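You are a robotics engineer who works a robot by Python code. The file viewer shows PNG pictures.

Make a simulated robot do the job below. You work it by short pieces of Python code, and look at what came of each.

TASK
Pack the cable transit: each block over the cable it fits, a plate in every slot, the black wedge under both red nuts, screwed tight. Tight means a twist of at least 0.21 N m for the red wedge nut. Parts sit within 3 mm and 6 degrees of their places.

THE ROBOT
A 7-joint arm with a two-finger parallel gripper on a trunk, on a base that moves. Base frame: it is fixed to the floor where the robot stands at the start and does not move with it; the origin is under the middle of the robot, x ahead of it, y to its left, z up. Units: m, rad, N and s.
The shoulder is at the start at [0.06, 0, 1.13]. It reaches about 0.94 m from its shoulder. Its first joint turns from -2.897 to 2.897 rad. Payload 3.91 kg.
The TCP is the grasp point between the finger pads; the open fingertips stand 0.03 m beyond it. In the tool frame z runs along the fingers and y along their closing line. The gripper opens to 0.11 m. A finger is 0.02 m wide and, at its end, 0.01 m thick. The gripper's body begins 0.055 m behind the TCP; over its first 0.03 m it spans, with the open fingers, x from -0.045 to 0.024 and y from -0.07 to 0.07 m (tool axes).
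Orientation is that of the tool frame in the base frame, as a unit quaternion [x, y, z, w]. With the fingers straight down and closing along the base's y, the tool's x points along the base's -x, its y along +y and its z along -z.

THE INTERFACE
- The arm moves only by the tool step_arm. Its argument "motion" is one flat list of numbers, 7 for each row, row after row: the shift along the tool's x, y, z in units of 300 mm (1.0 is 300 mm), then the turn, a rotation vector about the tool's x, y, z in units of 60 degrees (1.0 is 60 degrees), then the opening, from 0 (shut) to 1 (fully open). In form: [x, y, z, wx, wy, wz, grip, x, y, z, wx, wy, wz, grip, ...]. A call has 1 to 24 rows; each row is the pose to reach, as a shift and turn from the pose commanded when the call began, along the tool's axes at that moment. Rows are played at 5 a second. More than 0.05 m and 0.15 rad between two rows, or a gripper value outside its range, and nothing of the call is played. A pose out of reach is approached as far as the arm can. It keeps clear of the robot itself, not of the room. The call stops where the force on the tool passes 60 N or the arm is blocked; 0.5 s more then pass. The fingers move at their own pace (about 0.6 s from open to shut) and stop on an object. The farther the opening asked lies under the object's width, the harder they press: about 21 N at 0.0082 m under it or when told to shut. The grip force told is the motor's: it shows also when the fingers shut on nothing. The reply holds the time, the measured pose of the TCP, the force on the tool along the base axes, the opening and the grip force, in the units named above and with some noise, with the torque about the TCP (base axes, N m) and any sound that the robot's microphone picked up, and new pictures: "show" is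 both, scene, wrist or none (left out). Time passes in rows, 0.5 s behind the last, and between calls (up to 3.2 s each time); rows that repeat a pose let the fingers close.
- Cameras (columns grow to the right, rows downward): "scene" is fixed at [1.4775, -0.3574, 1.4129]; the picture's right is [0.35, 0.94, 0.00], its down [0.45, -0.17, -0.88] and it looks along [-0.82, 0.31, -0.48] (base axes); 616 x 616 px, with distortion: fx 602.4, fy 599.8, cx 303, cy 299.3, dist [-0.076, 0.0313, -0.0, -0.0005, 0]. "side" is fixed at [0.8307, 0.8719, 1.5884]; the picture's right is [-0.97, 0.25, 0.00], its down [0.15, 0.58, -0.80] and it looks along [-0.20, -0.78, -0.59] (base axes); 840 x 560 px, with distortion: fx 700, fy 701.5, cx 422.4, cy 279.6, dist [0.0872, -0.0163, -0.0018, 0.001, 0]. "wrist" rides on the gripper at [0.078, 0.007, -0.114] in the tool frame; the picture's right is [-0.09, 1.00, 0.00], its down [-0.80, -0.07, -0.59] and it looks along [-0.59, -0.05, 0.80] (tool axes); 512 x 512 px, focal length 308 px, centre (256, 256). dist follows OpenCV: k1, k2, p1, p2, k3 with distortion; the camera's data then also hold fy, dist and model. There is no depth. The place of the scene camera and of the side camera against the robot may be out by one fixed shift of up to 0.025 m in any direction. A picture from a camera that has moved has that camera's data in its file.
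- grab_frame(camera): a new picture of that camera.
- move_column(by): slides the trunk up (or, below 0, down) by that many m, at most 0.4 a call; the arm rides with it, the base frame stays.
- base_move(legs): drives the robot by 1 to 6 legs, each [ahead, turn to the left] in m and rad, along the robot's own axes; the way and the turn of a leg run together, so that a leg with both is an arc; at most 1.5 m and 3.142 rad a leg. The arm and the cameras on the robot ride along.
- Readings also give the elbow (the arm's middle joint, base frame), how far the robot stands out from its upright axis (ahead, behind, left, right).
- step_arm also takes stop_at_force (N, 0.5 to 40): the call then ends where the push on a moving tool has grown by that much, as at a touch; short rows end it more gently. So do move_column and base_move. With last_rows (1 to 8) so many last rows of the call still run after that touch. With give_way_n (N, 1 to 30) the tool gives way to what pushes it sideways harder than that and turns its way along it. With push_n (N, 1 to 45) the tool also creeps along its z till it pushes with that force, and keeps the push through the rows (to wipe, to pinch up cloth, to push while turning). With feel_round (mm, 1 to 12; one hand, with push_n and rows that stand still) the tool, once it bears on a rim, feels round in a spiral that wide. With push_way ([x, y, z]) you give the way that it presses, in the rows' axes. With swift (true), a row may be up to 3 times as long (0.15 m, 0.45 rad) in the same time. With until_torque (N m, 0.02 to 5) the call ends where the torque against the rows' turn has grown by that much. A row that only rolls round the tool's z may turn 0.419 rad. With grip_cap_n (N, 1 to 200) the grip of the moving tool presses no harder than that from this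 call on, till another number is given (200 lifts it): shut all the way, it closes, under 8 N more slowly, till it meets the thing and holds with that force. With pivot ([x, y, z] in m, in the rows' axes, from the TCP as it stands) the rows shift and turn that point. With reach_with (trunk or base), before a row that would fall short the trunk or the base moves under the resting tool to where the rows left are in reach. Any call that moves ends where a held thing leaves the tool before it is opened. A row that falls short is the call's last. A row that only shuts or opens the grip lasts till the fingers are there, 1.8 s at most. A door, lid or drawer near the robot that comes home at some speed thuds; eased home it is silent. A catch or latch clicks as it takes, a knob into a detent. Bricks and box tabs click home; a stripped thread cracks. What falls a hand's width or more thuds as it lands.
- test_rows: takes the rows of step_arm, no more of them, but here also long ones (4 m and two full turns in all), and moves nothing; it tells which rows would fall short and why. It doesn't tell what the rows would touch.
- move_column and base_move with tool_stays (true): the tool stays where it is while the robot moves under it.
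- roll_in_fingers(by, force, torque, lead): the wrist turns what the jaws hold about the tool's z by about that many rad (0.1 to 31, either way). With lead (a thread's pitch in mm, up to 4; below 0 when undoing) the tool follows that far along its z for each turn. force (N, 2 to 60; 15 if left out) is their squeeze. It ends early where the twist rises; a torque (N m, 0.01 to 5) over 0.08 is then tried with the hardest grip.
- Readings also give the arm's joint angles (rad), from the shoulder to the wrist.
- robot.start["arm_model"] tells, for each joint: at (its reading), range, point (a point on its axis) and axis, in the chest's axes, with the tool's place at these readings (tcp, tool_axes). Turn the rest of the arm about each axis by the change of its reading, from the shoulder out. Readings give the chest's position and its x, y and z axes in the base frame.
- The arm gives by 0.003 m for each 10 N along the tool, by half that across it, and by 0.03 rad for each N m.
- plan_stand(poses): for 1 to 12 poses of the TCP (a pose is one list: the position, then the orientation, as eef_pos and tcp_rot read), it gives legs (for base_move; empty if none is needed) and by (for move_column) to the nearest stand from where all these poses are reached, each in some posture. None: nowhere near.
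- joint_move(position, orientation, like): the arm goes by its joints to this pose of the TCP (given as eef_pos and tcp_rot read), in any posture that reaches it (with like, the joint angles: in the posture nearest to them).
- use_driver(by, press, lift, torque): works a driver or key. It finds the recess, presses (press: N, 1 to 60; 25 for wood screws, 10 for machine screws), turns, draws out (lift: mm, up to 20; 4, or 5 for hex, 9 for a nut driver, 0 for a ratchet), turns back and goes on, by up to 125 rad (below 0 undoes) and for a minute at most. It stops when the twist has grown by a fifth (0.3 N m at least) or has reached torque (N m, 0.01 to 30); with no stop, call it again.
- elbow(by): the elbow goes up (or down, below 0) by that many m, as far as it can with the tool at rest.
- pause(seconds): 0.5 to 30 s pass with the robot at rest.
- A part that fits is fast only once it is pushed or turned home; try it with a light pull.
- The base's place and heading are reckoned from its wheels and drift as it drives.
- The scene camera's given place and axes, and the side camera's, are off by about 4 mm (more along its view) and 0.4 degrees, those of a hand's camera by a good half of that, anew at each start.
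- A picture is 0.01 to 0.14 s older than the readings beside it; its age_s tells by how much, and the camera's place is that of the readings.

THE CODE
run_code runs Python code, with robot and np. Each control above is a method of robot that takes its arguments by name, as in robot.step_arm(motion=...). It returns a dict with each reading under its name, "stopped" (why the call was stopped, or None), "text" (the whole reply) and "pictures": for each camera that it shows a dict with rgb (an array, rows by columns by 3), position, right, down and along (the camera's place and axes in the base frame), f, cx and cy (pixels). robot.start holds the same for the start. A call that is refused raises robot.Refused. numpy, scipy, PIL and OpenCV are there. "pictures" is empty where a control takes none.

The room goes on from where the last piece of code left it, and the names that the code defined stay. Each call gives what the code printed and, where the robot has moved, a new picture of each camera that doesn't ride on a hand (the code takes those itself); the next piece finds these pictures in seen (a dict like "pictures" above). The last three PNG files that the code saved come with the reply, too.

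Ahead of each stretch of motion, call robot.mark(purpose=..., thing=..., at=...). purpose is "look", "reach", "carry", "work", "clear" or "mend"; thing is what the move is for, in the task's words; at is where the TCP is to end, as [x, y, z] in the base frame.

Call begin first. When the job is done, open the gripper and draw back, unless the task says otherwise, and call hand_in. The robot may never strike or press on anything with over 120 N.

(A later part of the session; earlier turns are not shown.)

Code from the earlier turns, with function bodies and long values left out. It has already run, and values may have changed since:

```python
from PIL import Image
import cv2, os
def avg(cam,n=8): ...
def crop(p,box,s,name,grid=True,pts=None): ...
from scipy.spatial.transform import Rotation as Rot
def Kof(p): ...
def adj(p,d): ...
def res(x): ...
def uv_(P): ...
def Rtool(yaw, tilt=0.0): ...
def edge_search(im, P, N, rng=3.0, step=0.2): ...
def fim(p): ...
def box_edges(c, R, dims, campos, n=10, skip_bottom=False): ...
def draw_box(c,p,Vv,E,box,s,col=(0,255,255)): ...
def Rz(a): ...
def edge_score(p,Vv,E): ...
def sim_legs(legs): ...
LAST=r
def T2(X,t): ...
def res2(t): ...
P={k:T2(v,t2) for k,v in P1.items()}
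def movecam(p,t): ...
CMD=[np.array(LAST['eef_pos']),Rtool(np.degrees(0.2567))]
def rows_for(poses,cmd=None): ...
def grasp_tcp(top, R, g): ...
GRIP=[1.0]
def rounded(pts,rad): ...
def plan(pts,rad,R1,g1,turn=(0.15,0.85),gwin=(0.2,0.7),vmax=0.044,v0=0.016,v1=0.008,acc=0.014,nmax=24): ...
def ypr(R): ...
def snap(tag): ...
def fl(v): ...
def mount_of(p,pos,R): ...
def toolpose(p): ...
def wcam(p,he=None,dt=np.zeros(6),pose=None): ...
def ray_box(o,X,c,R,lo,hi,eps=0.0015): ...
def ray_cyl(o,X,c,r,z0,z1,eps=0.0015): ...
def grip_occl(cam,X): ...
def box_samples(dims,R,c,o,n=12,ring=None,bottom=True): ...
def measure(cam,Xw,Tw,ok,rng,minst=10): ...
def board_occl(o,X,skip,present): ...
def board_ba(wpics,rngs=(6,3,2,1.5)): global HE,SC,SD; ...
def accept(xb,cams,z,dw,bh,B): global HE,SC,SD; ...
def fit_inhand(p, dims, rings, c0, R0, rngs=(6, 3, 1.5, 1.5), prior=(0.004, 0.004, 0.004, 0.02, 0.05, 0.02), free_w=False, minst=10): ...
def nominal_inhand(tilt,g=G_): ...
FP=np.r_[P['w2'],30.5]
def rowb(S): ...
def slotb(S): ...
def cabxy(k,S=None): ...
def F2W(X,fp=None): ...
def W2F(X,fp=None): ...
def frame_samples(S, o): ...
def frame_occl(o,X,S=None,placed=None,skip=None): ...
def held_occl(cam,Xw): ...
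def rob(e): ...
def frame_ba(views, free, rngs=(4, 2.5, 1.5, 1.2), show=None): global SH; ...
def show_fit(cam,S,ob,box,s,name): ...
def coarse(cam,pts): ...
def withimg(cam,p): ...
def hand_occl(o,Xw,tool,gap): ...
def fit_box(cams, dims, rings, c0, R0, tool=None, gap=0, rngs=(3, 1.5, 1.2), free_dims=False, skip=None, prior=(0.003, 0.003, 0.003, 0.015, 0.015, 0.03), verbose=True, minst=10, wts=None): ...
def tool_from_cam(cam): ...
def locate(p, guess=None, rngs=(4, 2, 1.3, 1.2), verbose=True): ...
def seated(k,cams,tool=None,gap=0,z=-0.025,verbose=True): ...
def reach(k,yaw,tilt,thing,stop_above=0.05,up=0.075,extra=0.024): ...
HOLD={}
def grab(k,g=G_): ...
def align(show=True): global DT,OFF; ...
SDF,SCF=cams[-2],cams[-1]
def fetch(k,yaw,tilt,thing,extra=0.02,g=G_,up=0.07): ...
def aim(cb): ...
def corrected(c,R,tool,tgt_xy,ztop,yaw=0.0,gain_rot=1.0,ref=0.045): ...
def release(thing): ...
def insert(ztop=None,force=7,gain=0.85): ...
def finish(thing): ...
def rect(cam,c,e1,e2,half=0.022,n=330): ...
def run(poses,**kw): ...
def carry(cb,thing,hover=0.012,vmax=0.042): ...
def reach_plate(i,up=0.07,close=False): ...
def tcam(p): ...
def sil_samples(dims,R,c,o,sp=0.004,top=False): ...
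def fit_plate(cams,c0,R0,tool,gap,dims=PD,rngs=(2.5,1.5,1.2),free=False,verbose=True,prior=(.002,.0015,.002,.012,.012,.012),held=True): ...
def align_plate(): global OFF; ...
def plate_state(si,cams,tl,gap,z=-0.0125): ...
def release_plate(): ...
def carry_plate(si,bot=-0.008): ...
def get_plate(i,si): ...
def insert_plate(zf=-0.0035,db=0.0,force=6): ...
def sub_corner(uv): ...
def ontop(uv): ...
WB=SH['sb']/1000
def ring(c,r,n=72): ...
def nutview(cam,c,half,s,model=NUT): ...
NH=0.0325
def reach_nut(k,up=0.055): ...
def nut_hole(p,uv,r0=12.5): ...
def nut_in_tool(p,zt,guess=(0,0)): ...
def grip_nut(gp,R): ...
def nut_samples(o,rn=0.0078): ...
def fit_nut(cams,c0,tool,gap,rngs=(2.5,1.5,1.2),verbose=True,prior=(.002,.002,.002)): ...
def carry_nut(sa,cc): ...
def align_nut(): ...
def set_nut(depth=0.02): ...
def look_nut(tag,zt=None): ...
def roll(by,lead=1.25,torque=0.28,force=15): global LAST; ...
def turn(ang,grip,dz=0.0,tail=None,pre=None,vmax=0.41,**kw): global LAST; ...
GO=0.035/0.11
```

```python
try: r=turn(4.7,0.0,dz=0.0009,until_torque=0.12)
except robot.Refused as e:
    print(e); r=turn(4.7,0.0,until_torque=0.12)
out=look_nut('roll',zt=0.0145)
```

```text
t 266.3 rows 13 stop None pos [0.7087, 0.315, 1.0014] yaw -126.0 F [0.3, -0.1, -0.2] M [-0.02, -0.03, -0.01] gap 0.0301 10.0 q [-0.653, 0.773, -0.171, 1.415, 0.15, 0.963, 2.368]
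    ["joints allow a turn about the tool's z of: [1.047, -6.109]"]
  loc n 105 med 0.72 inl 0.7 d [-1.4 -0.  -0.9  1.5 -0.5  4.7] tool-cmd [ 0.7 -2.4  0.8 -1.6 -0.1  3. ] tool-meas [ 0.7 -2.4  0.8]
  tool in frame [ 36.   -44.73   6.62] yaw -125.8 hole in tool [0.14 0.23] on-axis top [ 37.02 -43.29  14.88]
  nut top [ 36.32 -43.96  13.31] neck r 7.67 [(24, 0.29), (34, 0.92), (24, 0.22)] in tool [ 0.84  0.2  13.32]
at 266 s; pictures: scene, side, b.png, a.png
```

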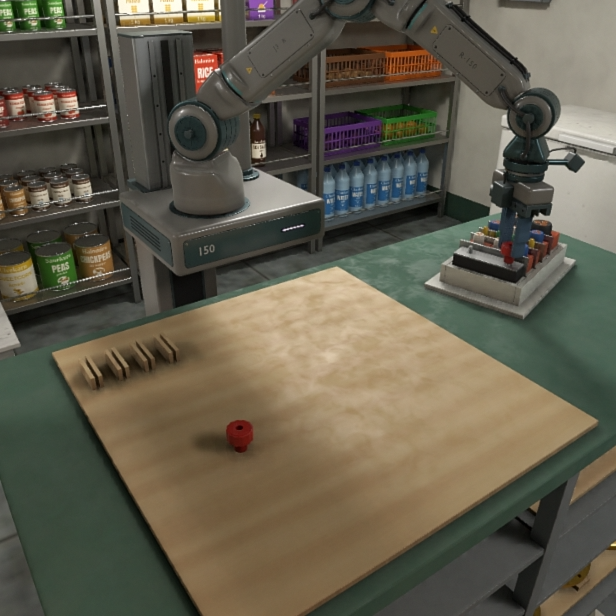

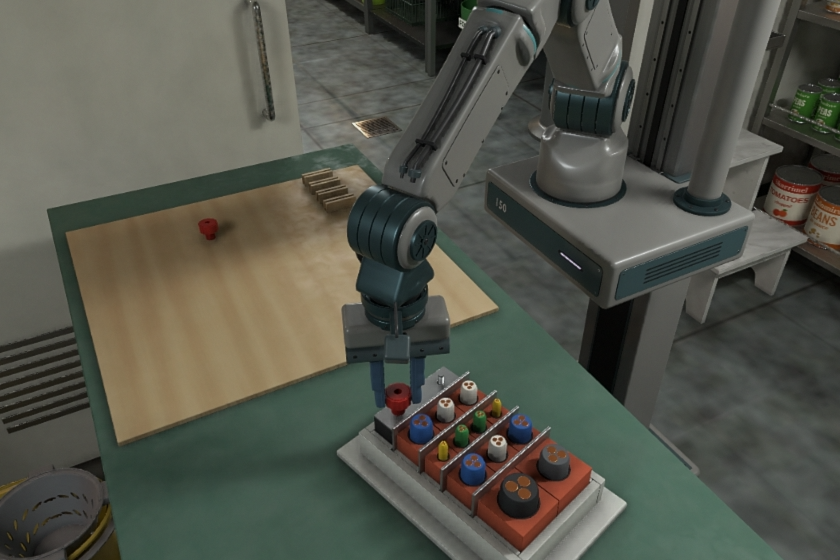

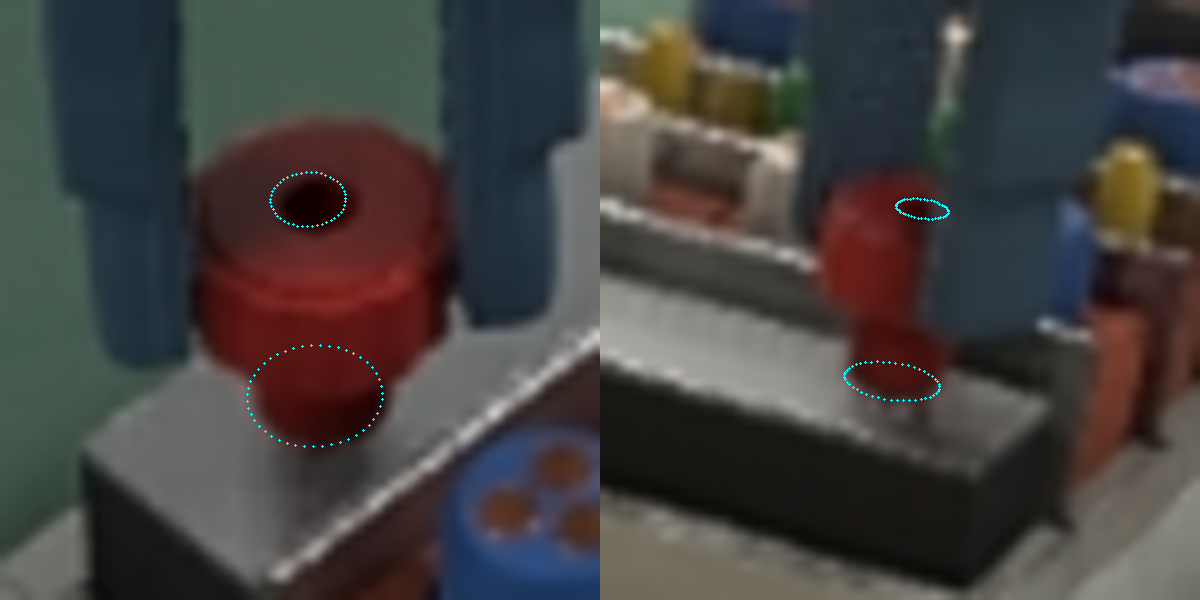

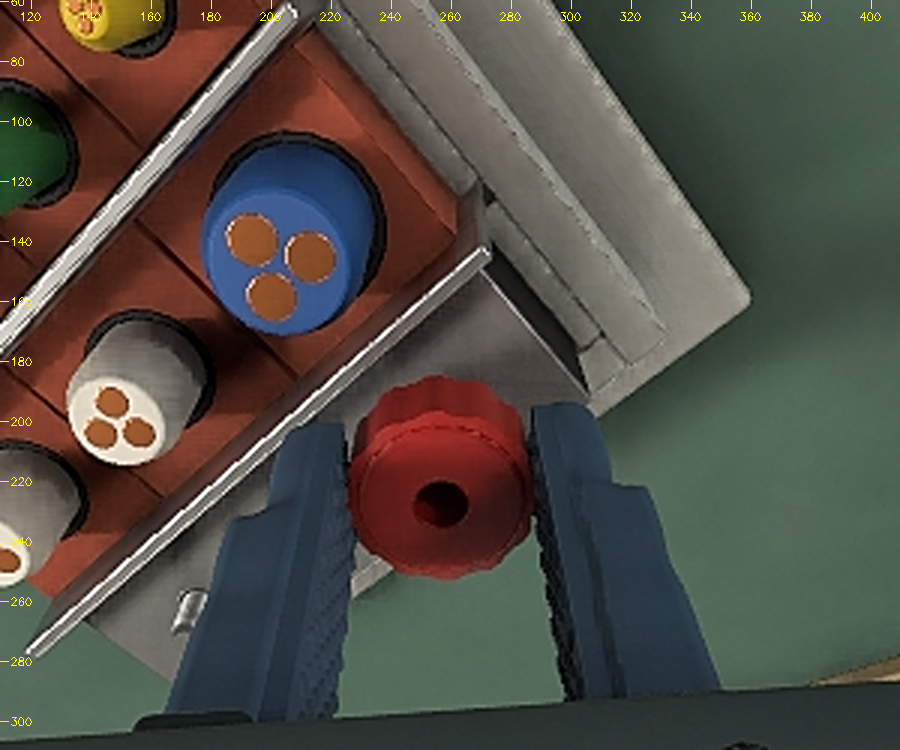

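```python
def nut_z(sa,z0,save=True):
    sd=withimg(SDF,avg('side',6)); sc=withimg(SCF,avg('scene',4)); t=np.array(LAST['eef_pos'])+[0,-0.0005,0.0015]; tl=(t,Rot.from_quat(LAST['tcp_rot']).as_matrix())
    c,obs=fit_nut([sd,sc],F2W([sa-0.0001,WB,z0]),tl,LAST['finger_gap'],prior=(.00015,.00015,.003))
    if save: Image.fromarray(np.concatenate([nutview(cm,c-[0,0,0.006],30,10,[(0.006,0.00433),(0.006-NH,0.008)]) for cm in(sd,sc)],1)).save('b.png')
    return W2F(c)[2]
z=nut_z(0.036,0.013)
def long_stroke(ang=4.7):
    r=turn(-ang,GO,pre=GO,tail=0.0); assert r['stopped'] is None
    return turn(ang,0.0,dz=ang/6.283*0.00115,until_torque=0.12)
for i in range(2):
    r=long_stroke(); z=nut_z(0.036,z-0.0009)
    if r['stopped']: break
```

```text
nut top [ 35.9  -42.53  13.07] neck r 7.55 [(34, 0.14), (25, 0.23)] in tool [-0.11 -0.11 14.26]
t 270.3 rows 15 stop None pos [0.7085, 0.3149, 1.0016] yaw 143.2 F [-0.1, -1.1, -0.5] M [-0.02, -0.02, -0.02] gap 0.0304 10.5 q [-0.042, 0.948, 0.874, 1.415, -0.759, 1.131, -1.742]
    ["joints allow a turn about the tool's z of: [5.76, -1.396]"]
t 273.4 rows 13 stop None pos [0.709, 0.3138, 1.0022] yaw -125.9 F [0.2, -0.6, 0.5] M [0.02, 0.0, 0.03] gap 0.0303 10.0 q [-0.661, 0.775, -0.185, 1.415, 0.157, 0.965, 2.363]
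    ["joints allow a turn about the tool's z of: [1.047, -6.109]"]
  nut top [ 35.97 -42.46  12.36] neck r 7.66 [(34, 0.13), (22, 0.19)] in tool [ 1.23 -0.56 15.77]
t 277.5 rows 15 stop None pos [0.7093, 0.314, 1.0018] yaw 143.5 F [-0.5, 0.0, -0.2] M [-0.01, 0.0, -0.06] gap 0.0304 9.9 q [-0.049, 0.946, 0.864, 1.414, -0.754, 1.129, -1.749]
    ["joints allow a turn about the tool's z of: [5.76, -1.396]"]
t 280.5 rows 13 stop None pos [0.7089, 0.3145, 0.9994] yaw -126.3 F [0.2, -0.6, 0.3] M [0.04, 0.05, 0.04] gap 0.0303 9.8 q [-0.658, 0.778, -0.178, 1.412, 0.155, 0.967, 2.367]
    ["joints allow a turn about the tool's z of: [1.047, -6.109]"]
  nut top [ 35.95 -42.45  11.45] neck r 7.7 [(34, 0.17), (22, 0.12)] in tool [ 0.56 -0.36 13.88]
at 280 s; pictures: scene, side, b.png
```

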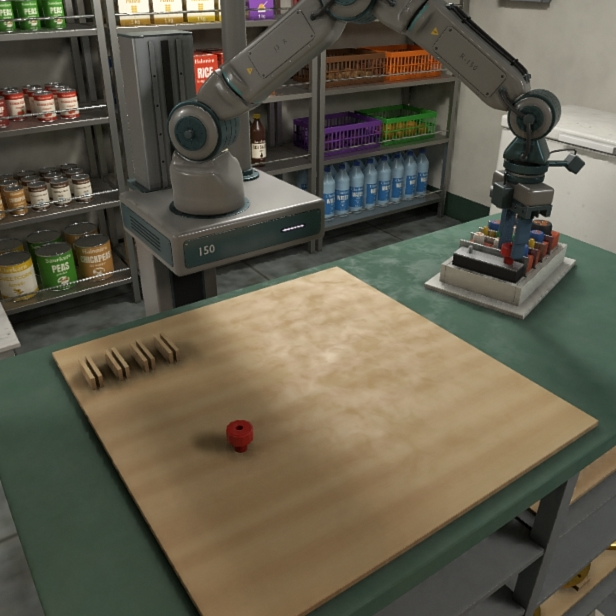

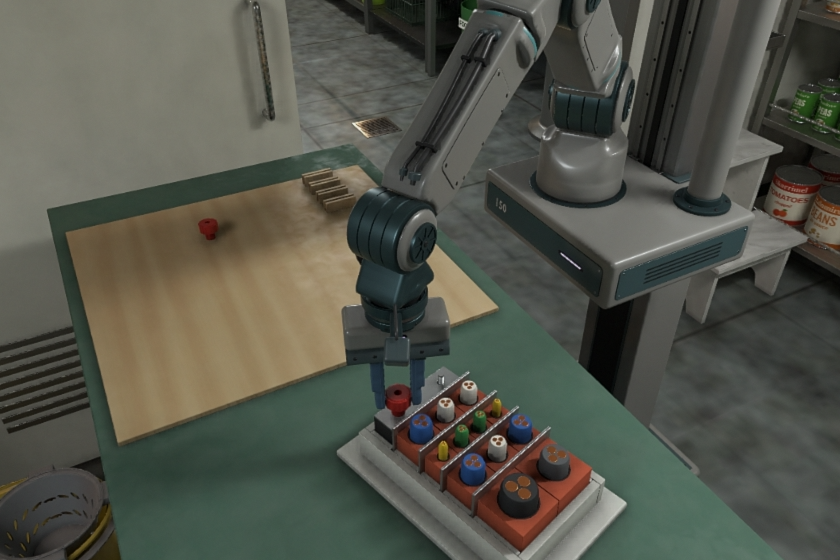

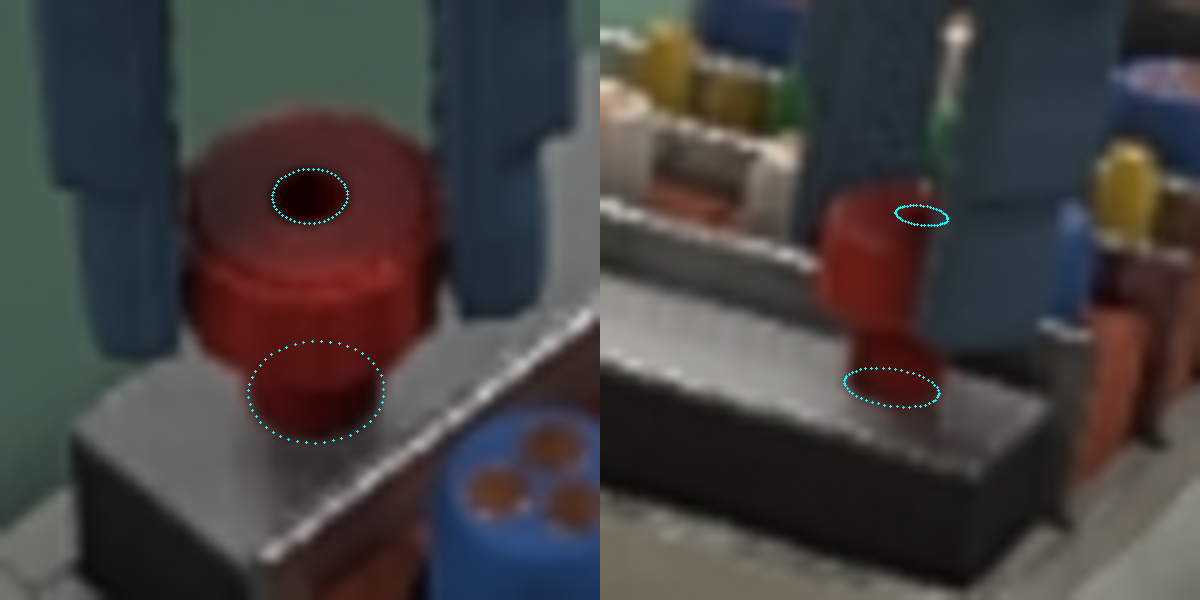

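```python
def long_stroke(ang=4.7,lift=0.0,vmax=0.41,tq=0.12):
    r=turn(-ang,GO,dz=-lift,pre=GO,tail=0.0); assert r['stopped'] is None
    return turn(ang,0.0,dz=ang/6.283*0.00115,until_torque=tq,vmax=vmax)
r=long_stroke(lift=0.0008); z=nut_z(0.036,z-0.0009)
if not r['stopped']:
    r=long_stroke(lift=0.0008,vmax=0.22,tq=0.1); z=nut_z(0.036,z-0.0006)
```

```text
t 284.7 rows 15 stop None pos [0.71, 0.3152, 1.0004] yaw 143.4 F [0.2, -0.9, -0.1] M [-0.02, -0.01, 0.02] gap 0.0304 10.0 q [-0.045, 0.948, 0.866, 1.417, -0.759, 1.126, -1.745]
    ["joints allow a turn about the tool's z of: [5.76, -1.396]"]
t 287.7 rows 13 stop None pos [0.7094, 0.3164, 0.9992] yaw -126.1 F [1.2, 0.9, 1.3] M [0.01, 0.02, 0.03] gap 0.0303 9.5 q [-0.649, 0.771, -0.164, 1.419, 0.143, 0.96, 2.374]
    ["joints allow a turn about the tool's z of: [1.047, -6.109]"]
  nut top [ 35.93 -42.49  10.29] neck r 7.8 [(24, 0.14), (19, 0.51)] in tool [-1.52 -0.67 14.84]
t 291.6 rows 15 stop None pos [0.7096, 0.3161, 0.9995] yaw 143.3 F [-0.9, -1.1, 0.0] M [0.0, -0.04, -0.02] gap 0.0304 10.2 q [-0.038, 0.955, 0.881, 1.415, -0.771, 1.134, -1.737]
    ["joints allow a turn about the tool's z of: [5.76, -1.396]"]
t 295.4 rows 22 stop stopped in row 17: the torque grew by the amount asked; the commanded pose is now the measured one pos [0.7091, 0.3161, 0.9989] yaw -43.4 F [0.6, -1.4, -0.1] M [-0.01, 0.02, -0.02] gap 0.0294 8.1 q [-0.433, 0.775, 0.18, 1.419, -0.152, 0.96, 1.131]
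    ["joints allow a turn about the tool's z of: [2.618, -4.712]", 'stopped in row 17: the torque grew by the amount asked; the commanded pose is now the measured one']
  nut top [ 35.93 -42.38   9.18] neck r 7.87 [(31, 0.12)] in tool [ 0.39 -1.11 15.64]
at 295 s; pictures: scene, side, b.png
```

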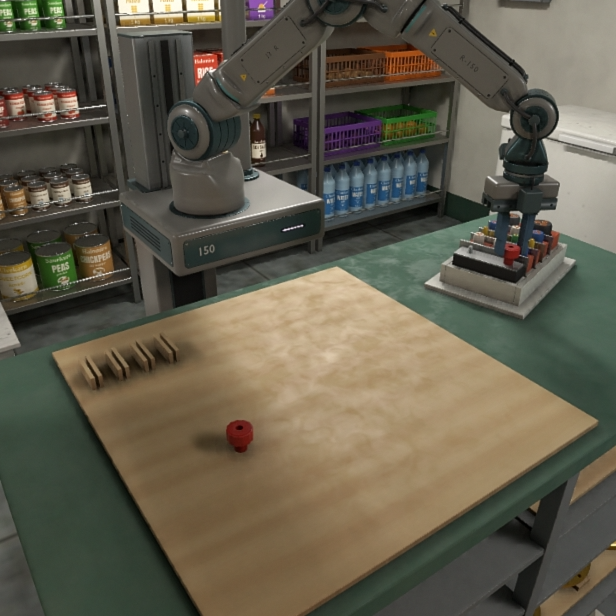

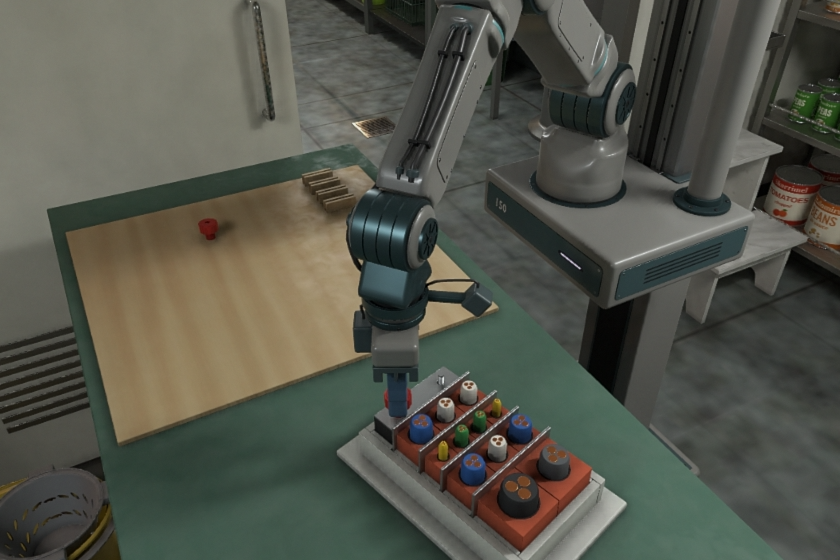

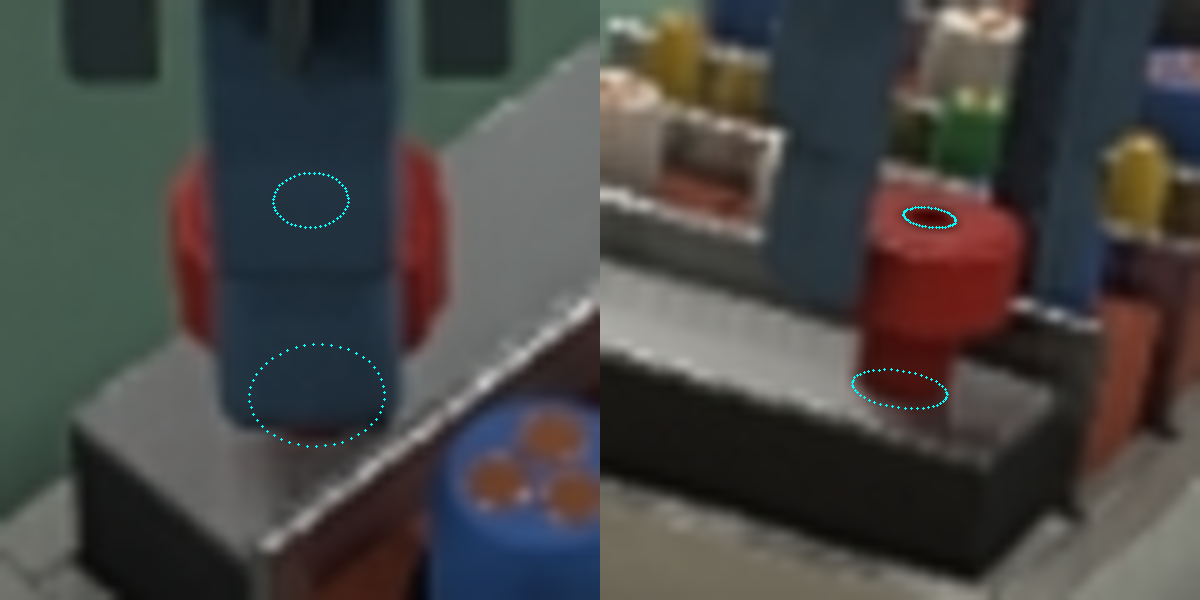

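```python
print(CMD[0], ypr(CMD[1]), GRIP, GO, HOLD)
print(LAST['text'])
```

```text
[0.7091 0.3161 0.9989] [-12.8575   0.1138   0.0128] [0.0] 0.31818181818181823 {'k': 'wedge', 'tilt': 19, 'g': 0.018, 'c': array([-0.0041,  0.0004,  0.0124]), 'Rb': array([[-0.9487,  0.0008, -0.3162],
       [ 0.0009,  1.    , -0.0001],
       [ 0.3162, -0.0004, -0.9487]]), 'dims': (0.1188, 0.0347, 0.058), 'cb': 'w1', 'cw': array([0.7075, 0.314 , 1.0056]), 'Rw': array([[ 0.8565, -0.516 , -0.0072],
       [ 0.516 ,  0.8566, -0.0033],
       [ 0.0079, -0.0009,  1.    ]]), 'tool': (array([0.7077, 0.3136, 1.0193]), array([[-0.9684,  0.2494, -0.0019],
       [ 0.2494,  0.9684, -0.001 ],
       [ 0.0016, -0.0015, -1.    ]])), 'si': 0, 'sa': 0.036, 'cin': array([0.    , 0.0004, 0.0135])}
time: 295.4
eef_pos: [0.7091, 0.3161, 0.9989]
tcp_rot: [0.112, 0.994, 0.0, 0.001]
contact_force: [0.6, -1.4, -0.1]
moment: [-0.01, 0.02, -0.02]
finger_gap: 0.0294
finger_force: 8.1
joint angles: [-0.433, 0.775, 0.18, 1.419, -0.152, 0.96, 1.131]
elbow: [0.5166, 0.0724, 1.3764]
joints allow a turn about the tool's z of: [2.618, -4.712]
trunk travel left (down, up): [-0.574, 0.036]
robot x, y, heading: [0.2356, -0.1325, 0.256]
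stands out: [0.63, 0.256, 0.377, 0.258]
chest position: [0.2365, -0.1306, 1.1293]
chest axes: [[0.9673, 0.2538, 0.0], [-0.2538, 0.9673, -0.0002], [-0.0001, 0.0002, 1.0]]
stopped in row 17: the torque grew by the amount asked; the commanded pose is now the measured one
at 295 s; pictures: none, as the robot has not moved
```

```python
print(P['N1'], P.get('N2'))
sd=avg('side',6); sc=avg('scene',6)
Image.fromarray(sd['rgb']).save('a.png'); Image.fromarray(sc['rgb']).save('b.png')
p=snap('n2hold'); Image.fromarray(p['rgb']).save('c.png')
```

```text
[ 0.9293 -0.2247  0.9243] [0.8781 0.1233 0.924 ]
at 295 s; pictures: a.png, b.png, c.png
```

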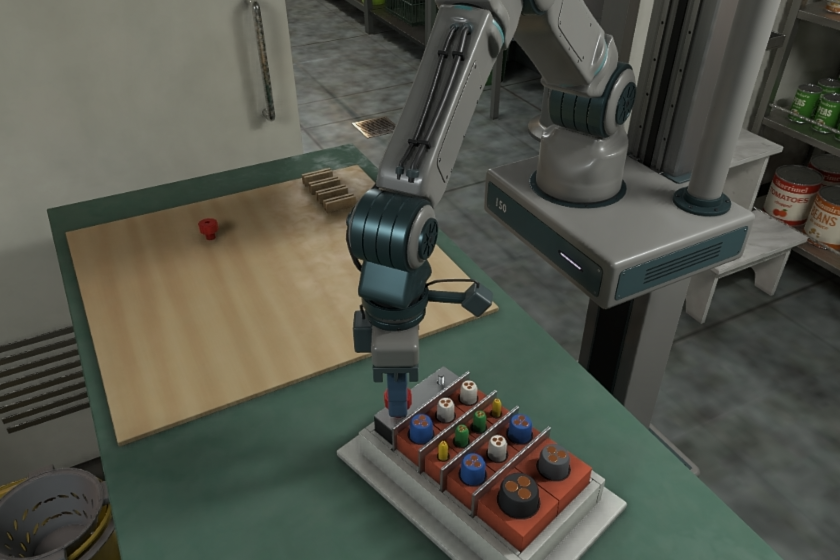

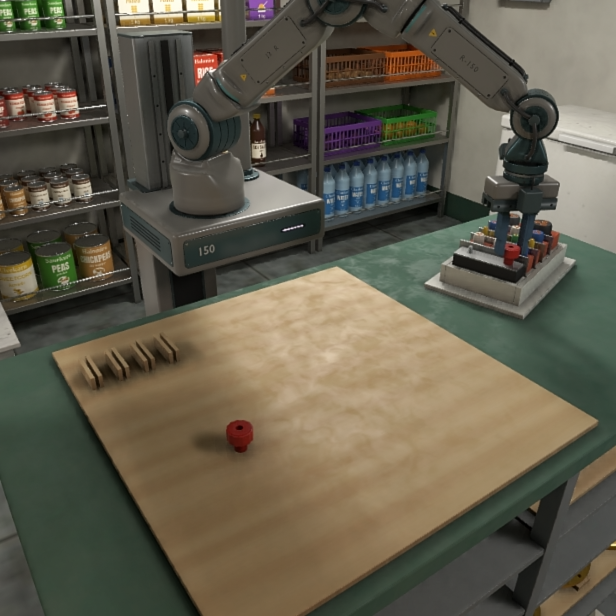

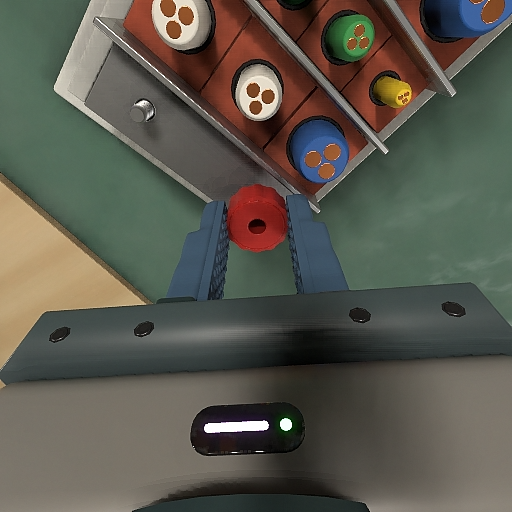

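```python
robot.mark(purpose='work',thing='red wedge nut, screw tight',at=fl(CMD[0]))
y0=ypr(CMD[1])[0]
r=turn(1.45,0.0,dz=0.0002,vmax=0.066,until_torque=0.28,grip_cap_n=200)
print('turned deg',y0-ypr(CMD[1])[0])
p=snap('n2tight'); crop(p,(110,60,410,310),3,'a.png')
print(nut_z(0.036,0.0092))
```

```text
t 296.5 rows 22 stop stopped in row 3: the torque grew by the amount asked; the commanded pose is now the measured one pos [0.709, 0.3161, 0.9989] yaw -49.0 F [0.2, 0.0, -0.5] M [-0.2, 0.06, -0.19] gap 0.0285 20.5 q [-0.45, 0.773, 0.154, 1.417, -0.131, 0.96, 1.216]
    ["joints allow a turn about the tool's z of: [2.443, -4.712]", 'stopped in row 3: the torque grew by the amount asked; the commanded pose is now the measured one']
turned deg 5.671547008951029
  nut top [ 35.94 -42.38   9.2 ] neck r 7.89 [(32, 0.13)] in tool [ 0.11 -1.08 15.63]
0.009199601021980254
at 296 s; pictures: scene, side, a.png, b.png
```

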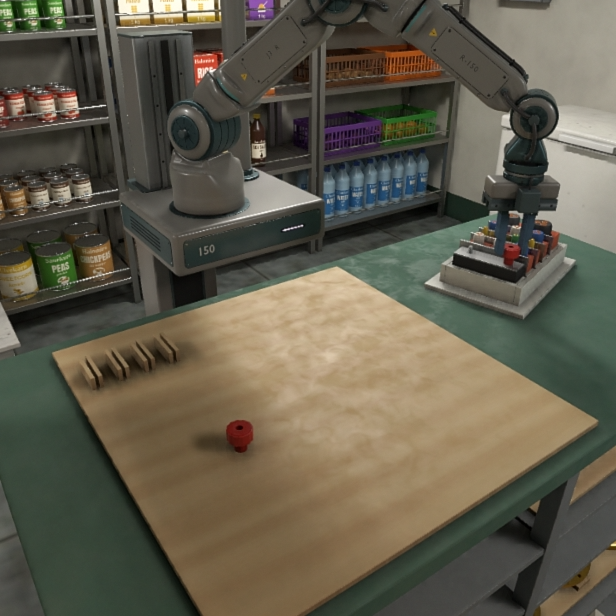

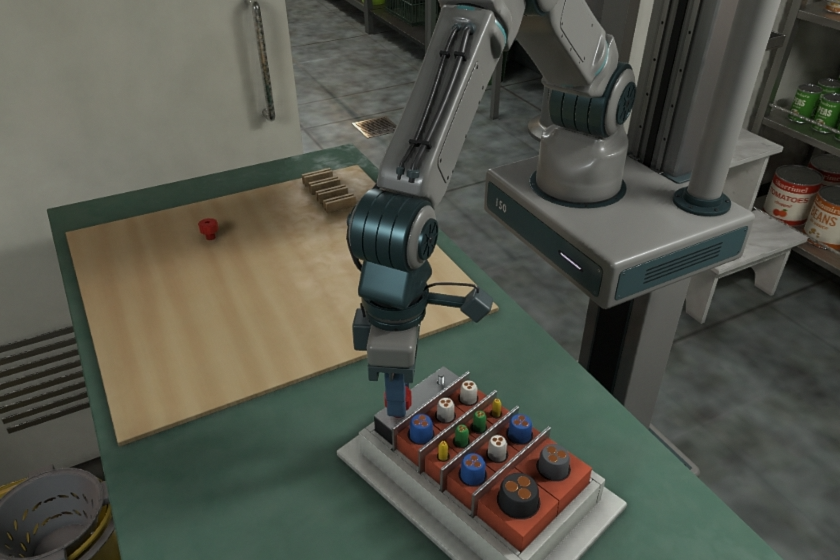

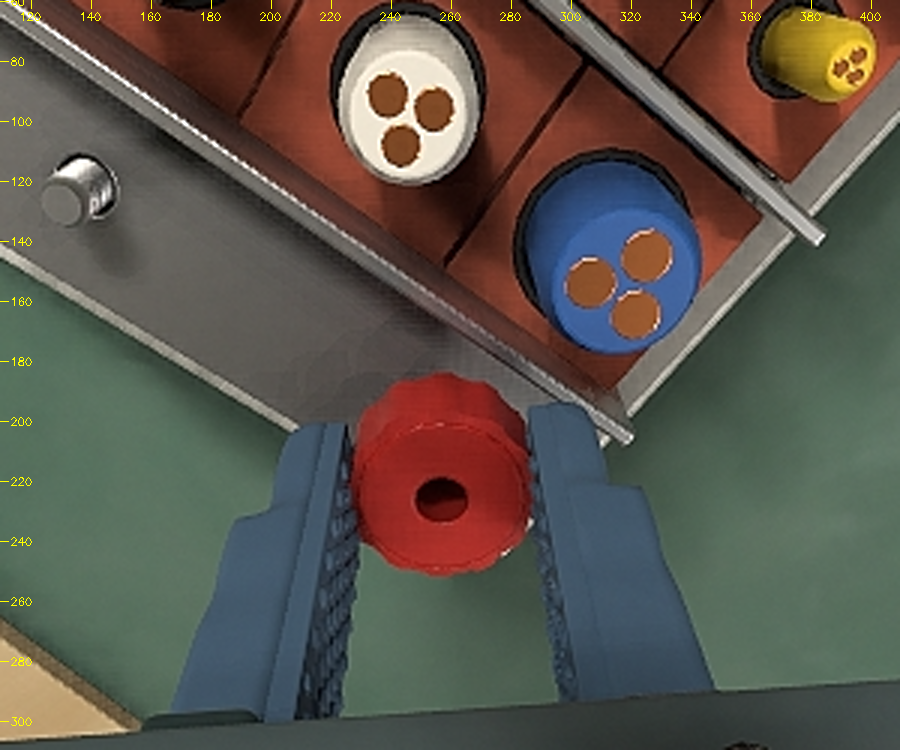

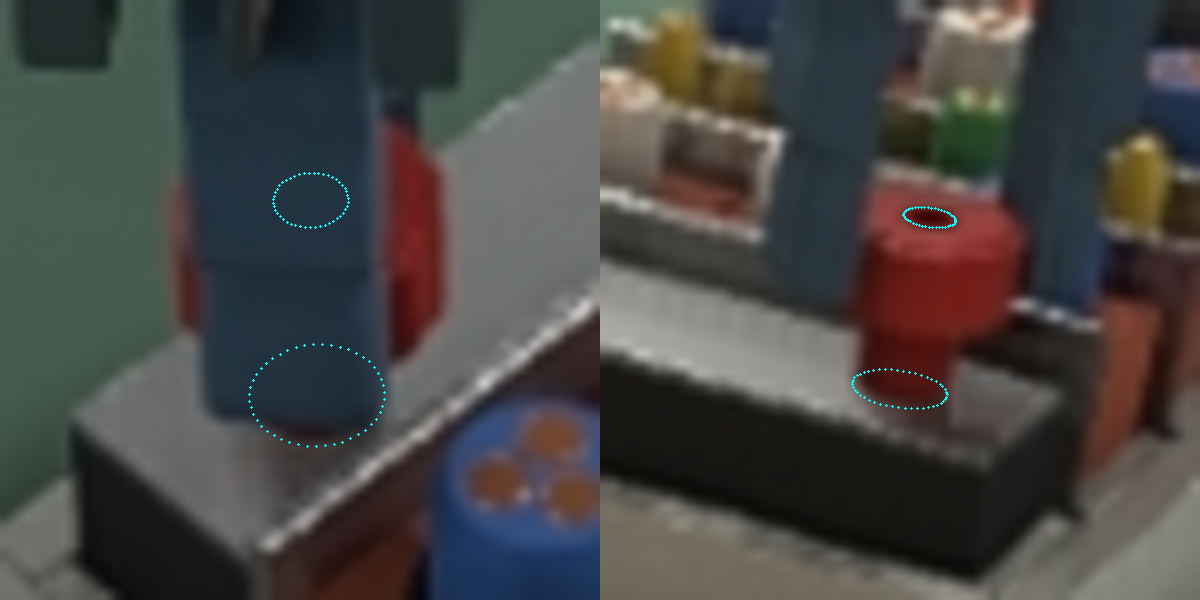

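```python
def nudge(ang,n=2):
    global LAST
    rows=[]
    for a in list(np.arange(1,n+1)/n): rows+=[0,0,0,0,0,ang*a/np.radians(60),0.0]
    r=robot.step_arm(motion=[float(v) for v in rows]); LAST=r
    CMD[1]=CMD[1]*Rot.from_rotvec([0,0,ang])
    print('t',r['time'],'stop',r['stopped'],'pos',r['eef_pos'],'rot',r['tcp_rot'],'F',r['contact_force'],'M',r['moment'],'gap',r['finger_gap'],r['finger_force'],'q',r['joint angles'])
    print([l for l in r['text'].split('\n') if 'sound' in l or 'heard' in l])
    return r
r=nudge(0.02)
print(r['text'])
```

```text
t 296.9 stop None pos [0.709, 0.3162, 0.9989] rot [0.16, 0.987, 0.0, 0.0] F [0.9, -1.2, 0.0] M [0.23, -0.11, 0.29] gap 0.0285 19.8 q [-0.45, 0.775, 0.154, 1.417, -0.131, 0.962, 1.216]
[]
time: 296.9
eef_pos: [0.709, 0.3162, 0.9989]
tcp_rot: [0.16, 0.987, 0.0, 0.0]
contact_force: [0.9, -1.2, 0.0]
moment: [0.23, -0.11, 0.29]
finger_gap: 0.0285
finger_force: 19.8
joint angles: [-0.45, 0.775, 0.154, 1.417, -0.131, 0.962, 1.216]
elbow: [0.5146, 0.0761, 1.3752]
joints allow a turn about the tool's z of: [2.443, -4.712]
trunk travel left (down, up): [-0.574, 0.036]
robot x, y, heading: [0.2356, -0.1325, 0.256]
stands out: [0.63, 0.256, 0.384, 0.258]
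chest position: [0.2366, -0.1307, 1.1293]
chest axes: [[0.9673, 0.2538, 0.0], [-0.2538, 0.9673, -0.0001], [0.0, 0.0001, 1.0]]
at 297 s; pictures: scene, side
```

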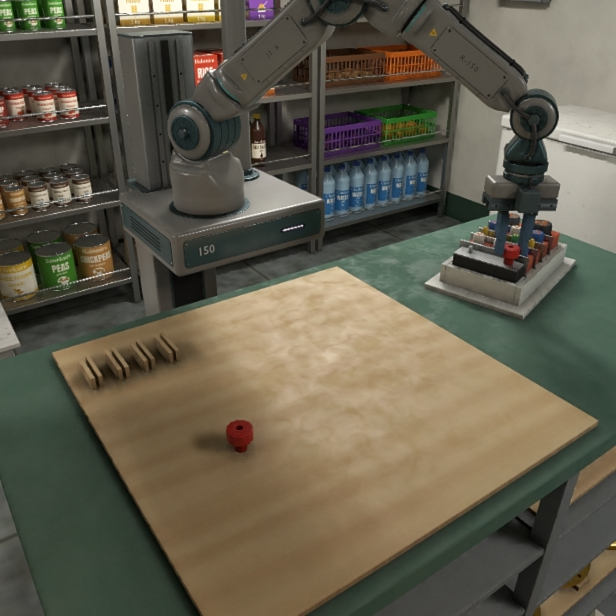

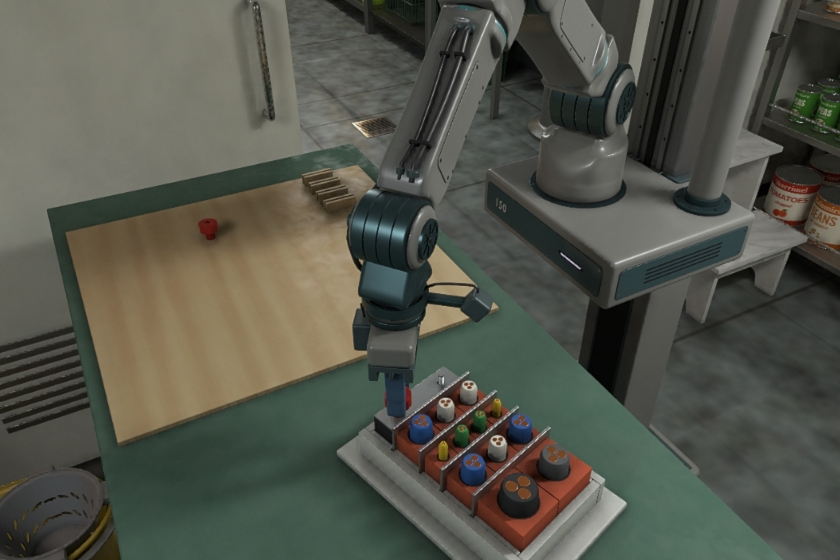

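```python
r=robot.pause(seconds=0.5); LAST=r
print(r['text'])
```

```text
time: 297.4
eef_pos: [0.709, 0.3162, 0.9989]
tcp_rot: [0.163, 0.987, -0.001, 0.0]
contact_force: [0.7, -2.9, 1.8]
mean force: [0.09, -1.01, 0.73]
moment: [-0.2, 0.15, 0.15]
finger_gap: 0.0285
finger_force: 20.2
joint angles: [-0.452, 0.775, 0.152, 1.417, -0.131, 0.962, 1.218]
elbow: [0.5146, 0.0761, 1.3752]
trunk travel left (down, up): [-0.574, 0.036]
robot x, y, heading: [0.2356, -0.1325, 0.256]
stands out: [0.63, 0.256, 0.385, 0.258]
chest position: [0.2366, -0.1307, 1.1293]
chest axes: [[0.9672, 0.2538, 0.0], [-0.2538, 0.9672, -0.0001], [0.0, 0.0001, 1.0]]
at 297 s; pictures: scene, side
```

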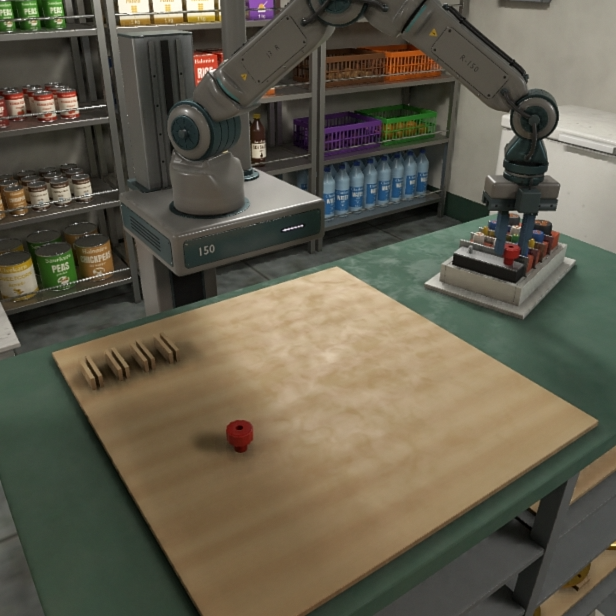

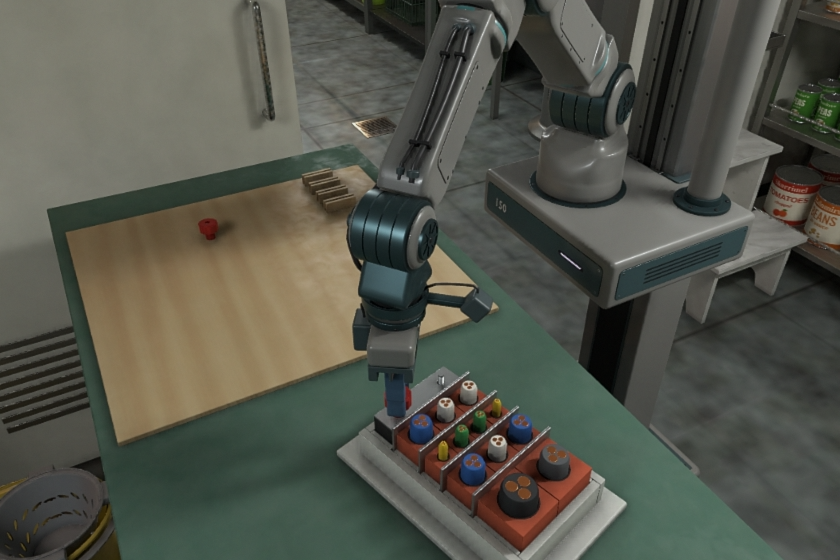

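```python
def yaw_now(r): 
    q=r['tcp_rot']; return np.radians(ypr(Rot.from_quat(q))[0])
def ramp(step=0.02,n=2,goal=0.33,nmax=12,need=2):
    y0=yaw_now(LAST); hit=0; tot=0
    for i in range(nmax):
        r=nudge(step,n); tot+=step
        print('    cmd',round(tot,3),'meas',round(y0-yaw_now(r),3),'Mz',r['moment'][2])
        hit=hit+1 if r['moment'][2]>=goal else 0
        if r['stopped'] or hit>=need or r['moment'][2]>0.45: break
    return r
pA=snap('n2a')
r=ramp(nmax=5)
pB=snap('n2b')
box=(205,165,310,265)
Image.fromarray(np.concatenate([cv2.resize(p['rgb'][box[1]:box[3],box[0]:box[2]],None,fx=6,fy=6,interpolation=cv2.INTER_CUBIC) for p in(pA,pB)],1)).save('a.png')
```

```text
t 298.2 stop None pos [0.7091, 0.3162, 0.9989] rot [0.171, 0.985, -0.001, 0.0] F [0.5, -1.5, 0.5] M [0.21, -0.07, 0.31] gap 0.0289 19.5 q [-0.456, 0.775, 0.147, 1.415, -0.126, 0.962, 1.236]
[]
    cmd 0.02 meas 0.016 Mz 0.31
t 298.9 stop None pos [0.7091, 0.3162, 0.9988] rot [0.183, 0.983, -0.001, 0.0] F [-0.3, -1.1, 2.2] M [-0.16, 0.06, 0.36] gap 0.0289 20.1 q [-0.459, 0.775, 0.141, 1.415, -0.122, 0.963, 1.255]
[]
    cmd 0.04 meas 0.041 Mz 0.36
t 299.6 stop None pos [0.7091, 0.3162, 0.9988] rot [0.191, 0.982, -0.001, 0.0] F [0.6, -0.9, 0.7] M [-0.15, 0.12, 0.36] gap 0.0289 19.8 q [-0.461, 0.775, 0.138, 1.415, -0.119, 0.962, 1.269]
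[]
    cmd 0.06 meas 0.057 Mz 0.36
at 300 s; pictures: scene, side, a.png
```

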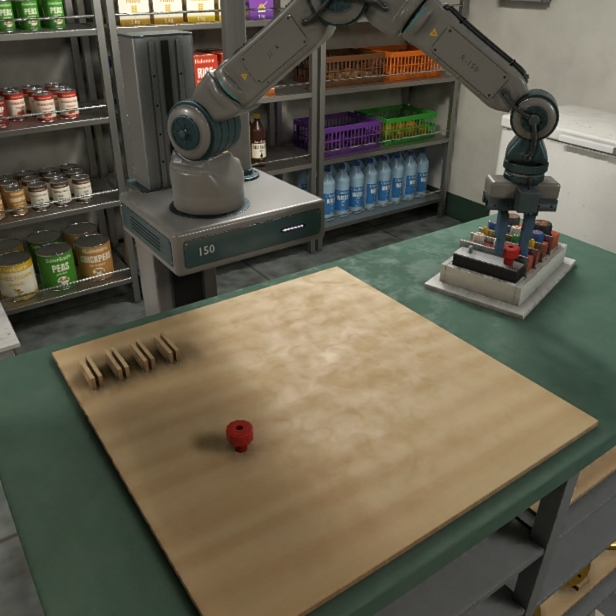

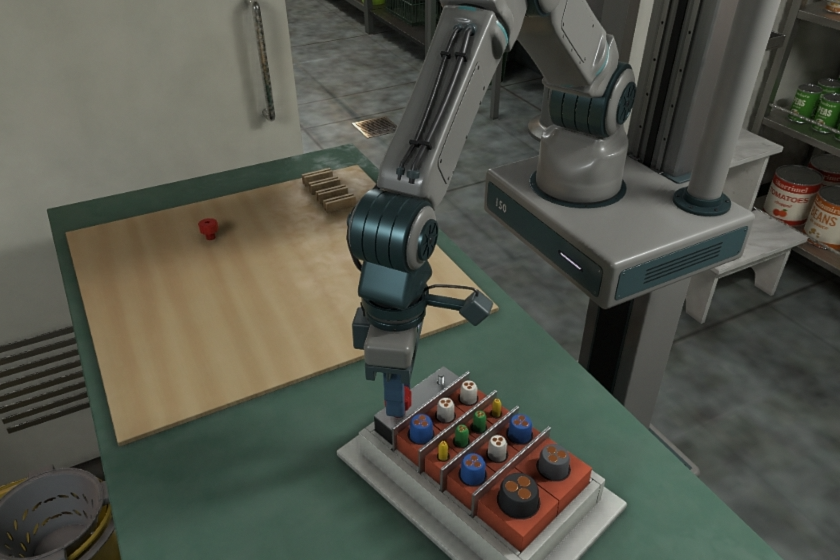

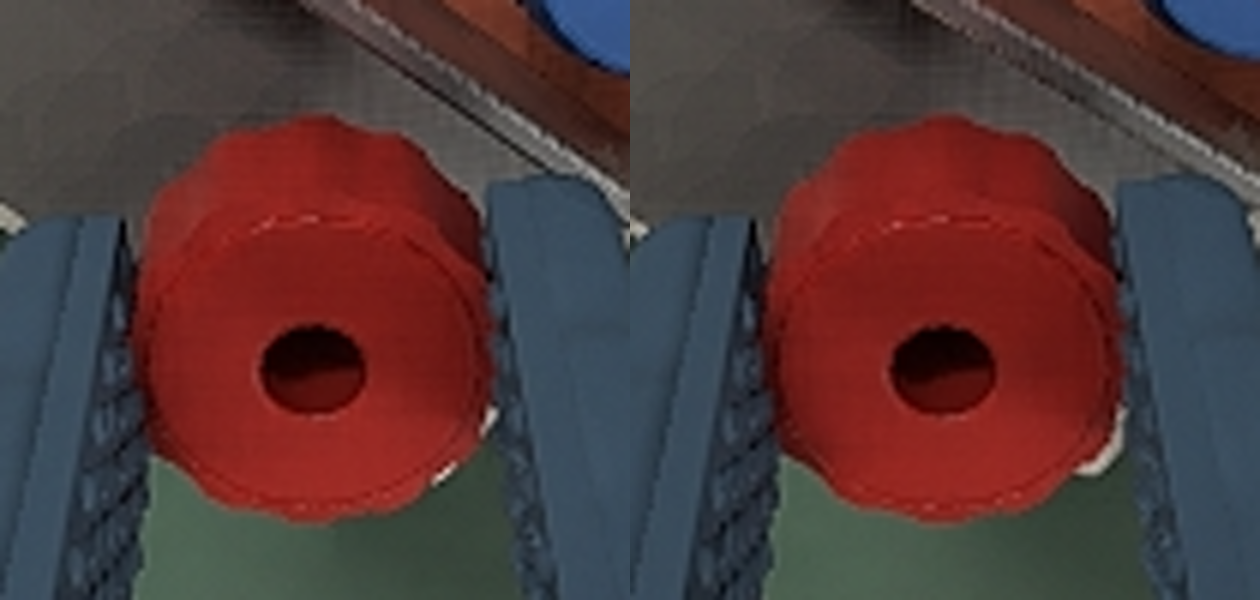

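```python
robot.mark(purpose='clear',thing='red wedge nut',at=fl(CMD[0]))
r=run([(CMD[0].copy(),CMD[1],0.037/0.11)]); print(GRIP, r['finger_gap'], r['moment'])
gp,R,cc=reach_nut('N1')
print(gp, LAST['text'])
```

```text
t 300.2 n 1 stop None pos [0.7085 0.3164 0.9996] err mm [-0.5  0.3  0.7] rot err deg [-0.11  0.02  0.52] F [0.2, 0.1, -0.1] M [0.0, 0.0, 0.0] gap 0.0371 0.0
    ['mean force: [0.21, -0.46, -0.25]', "joints allow a turn about the tool's z of: [2.443, -4.887]"]
[0.33636363636363636] 0.0371 [0.0, 0.0, 0.0]
t 304.3 n 18 stop None pos [ 0.9332 -0.2251  0.9658] err mm [ 3.9 -0.4  0.7] rot err deg [-0.11  0.01  0.25] F [-0.4, 1.4, -0.7] M [0.02, -0.01, -0.04] gap 0.046 0.1
    ["joints allow a turn about the tool's z of: [3.316, -3.491]"]
nut in tool [ 2.8072 -0.7599] r 4.31152466799805 [254.2757 198.0713]
[ 0.9293 -0.2247  0.9371] time: 304.3
eef_pos: [0.9332, -0.2251, 0.9658]
tcp_rot: [0.124, 0.992, -0.001, 0.0]
contact_force: [-0.4, 1.4, -0.7]
moment: [0.02, -0.01, -0.04]
finger_gap: 0.046
finger_force: 0.1
joint angles: [0.463, 0.949, 0.075, 1.168, -0.073, 1.03, 0.126]
elbow: [0.6189, -0.1796, 1.3176]
joints allow a turn about the tool's z of: [3.316, -3.491]
trunk travel left (down, up): [-0.574, 0.036]
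robot x, y, heading: [0.2355, -0.1325, 0.256]
stands out: [0.707, 0.256, 0.258, 0.328]
chest position: [0.2366, -0.1308, 1.1289]
chest axes: [[0.9672, 0.2539, -0.0001], [-0.2539, 0.9672, 0.0], [0.0001, 0.0, 1.0]]
at 304 s; pictures: scene, side, a.png
```

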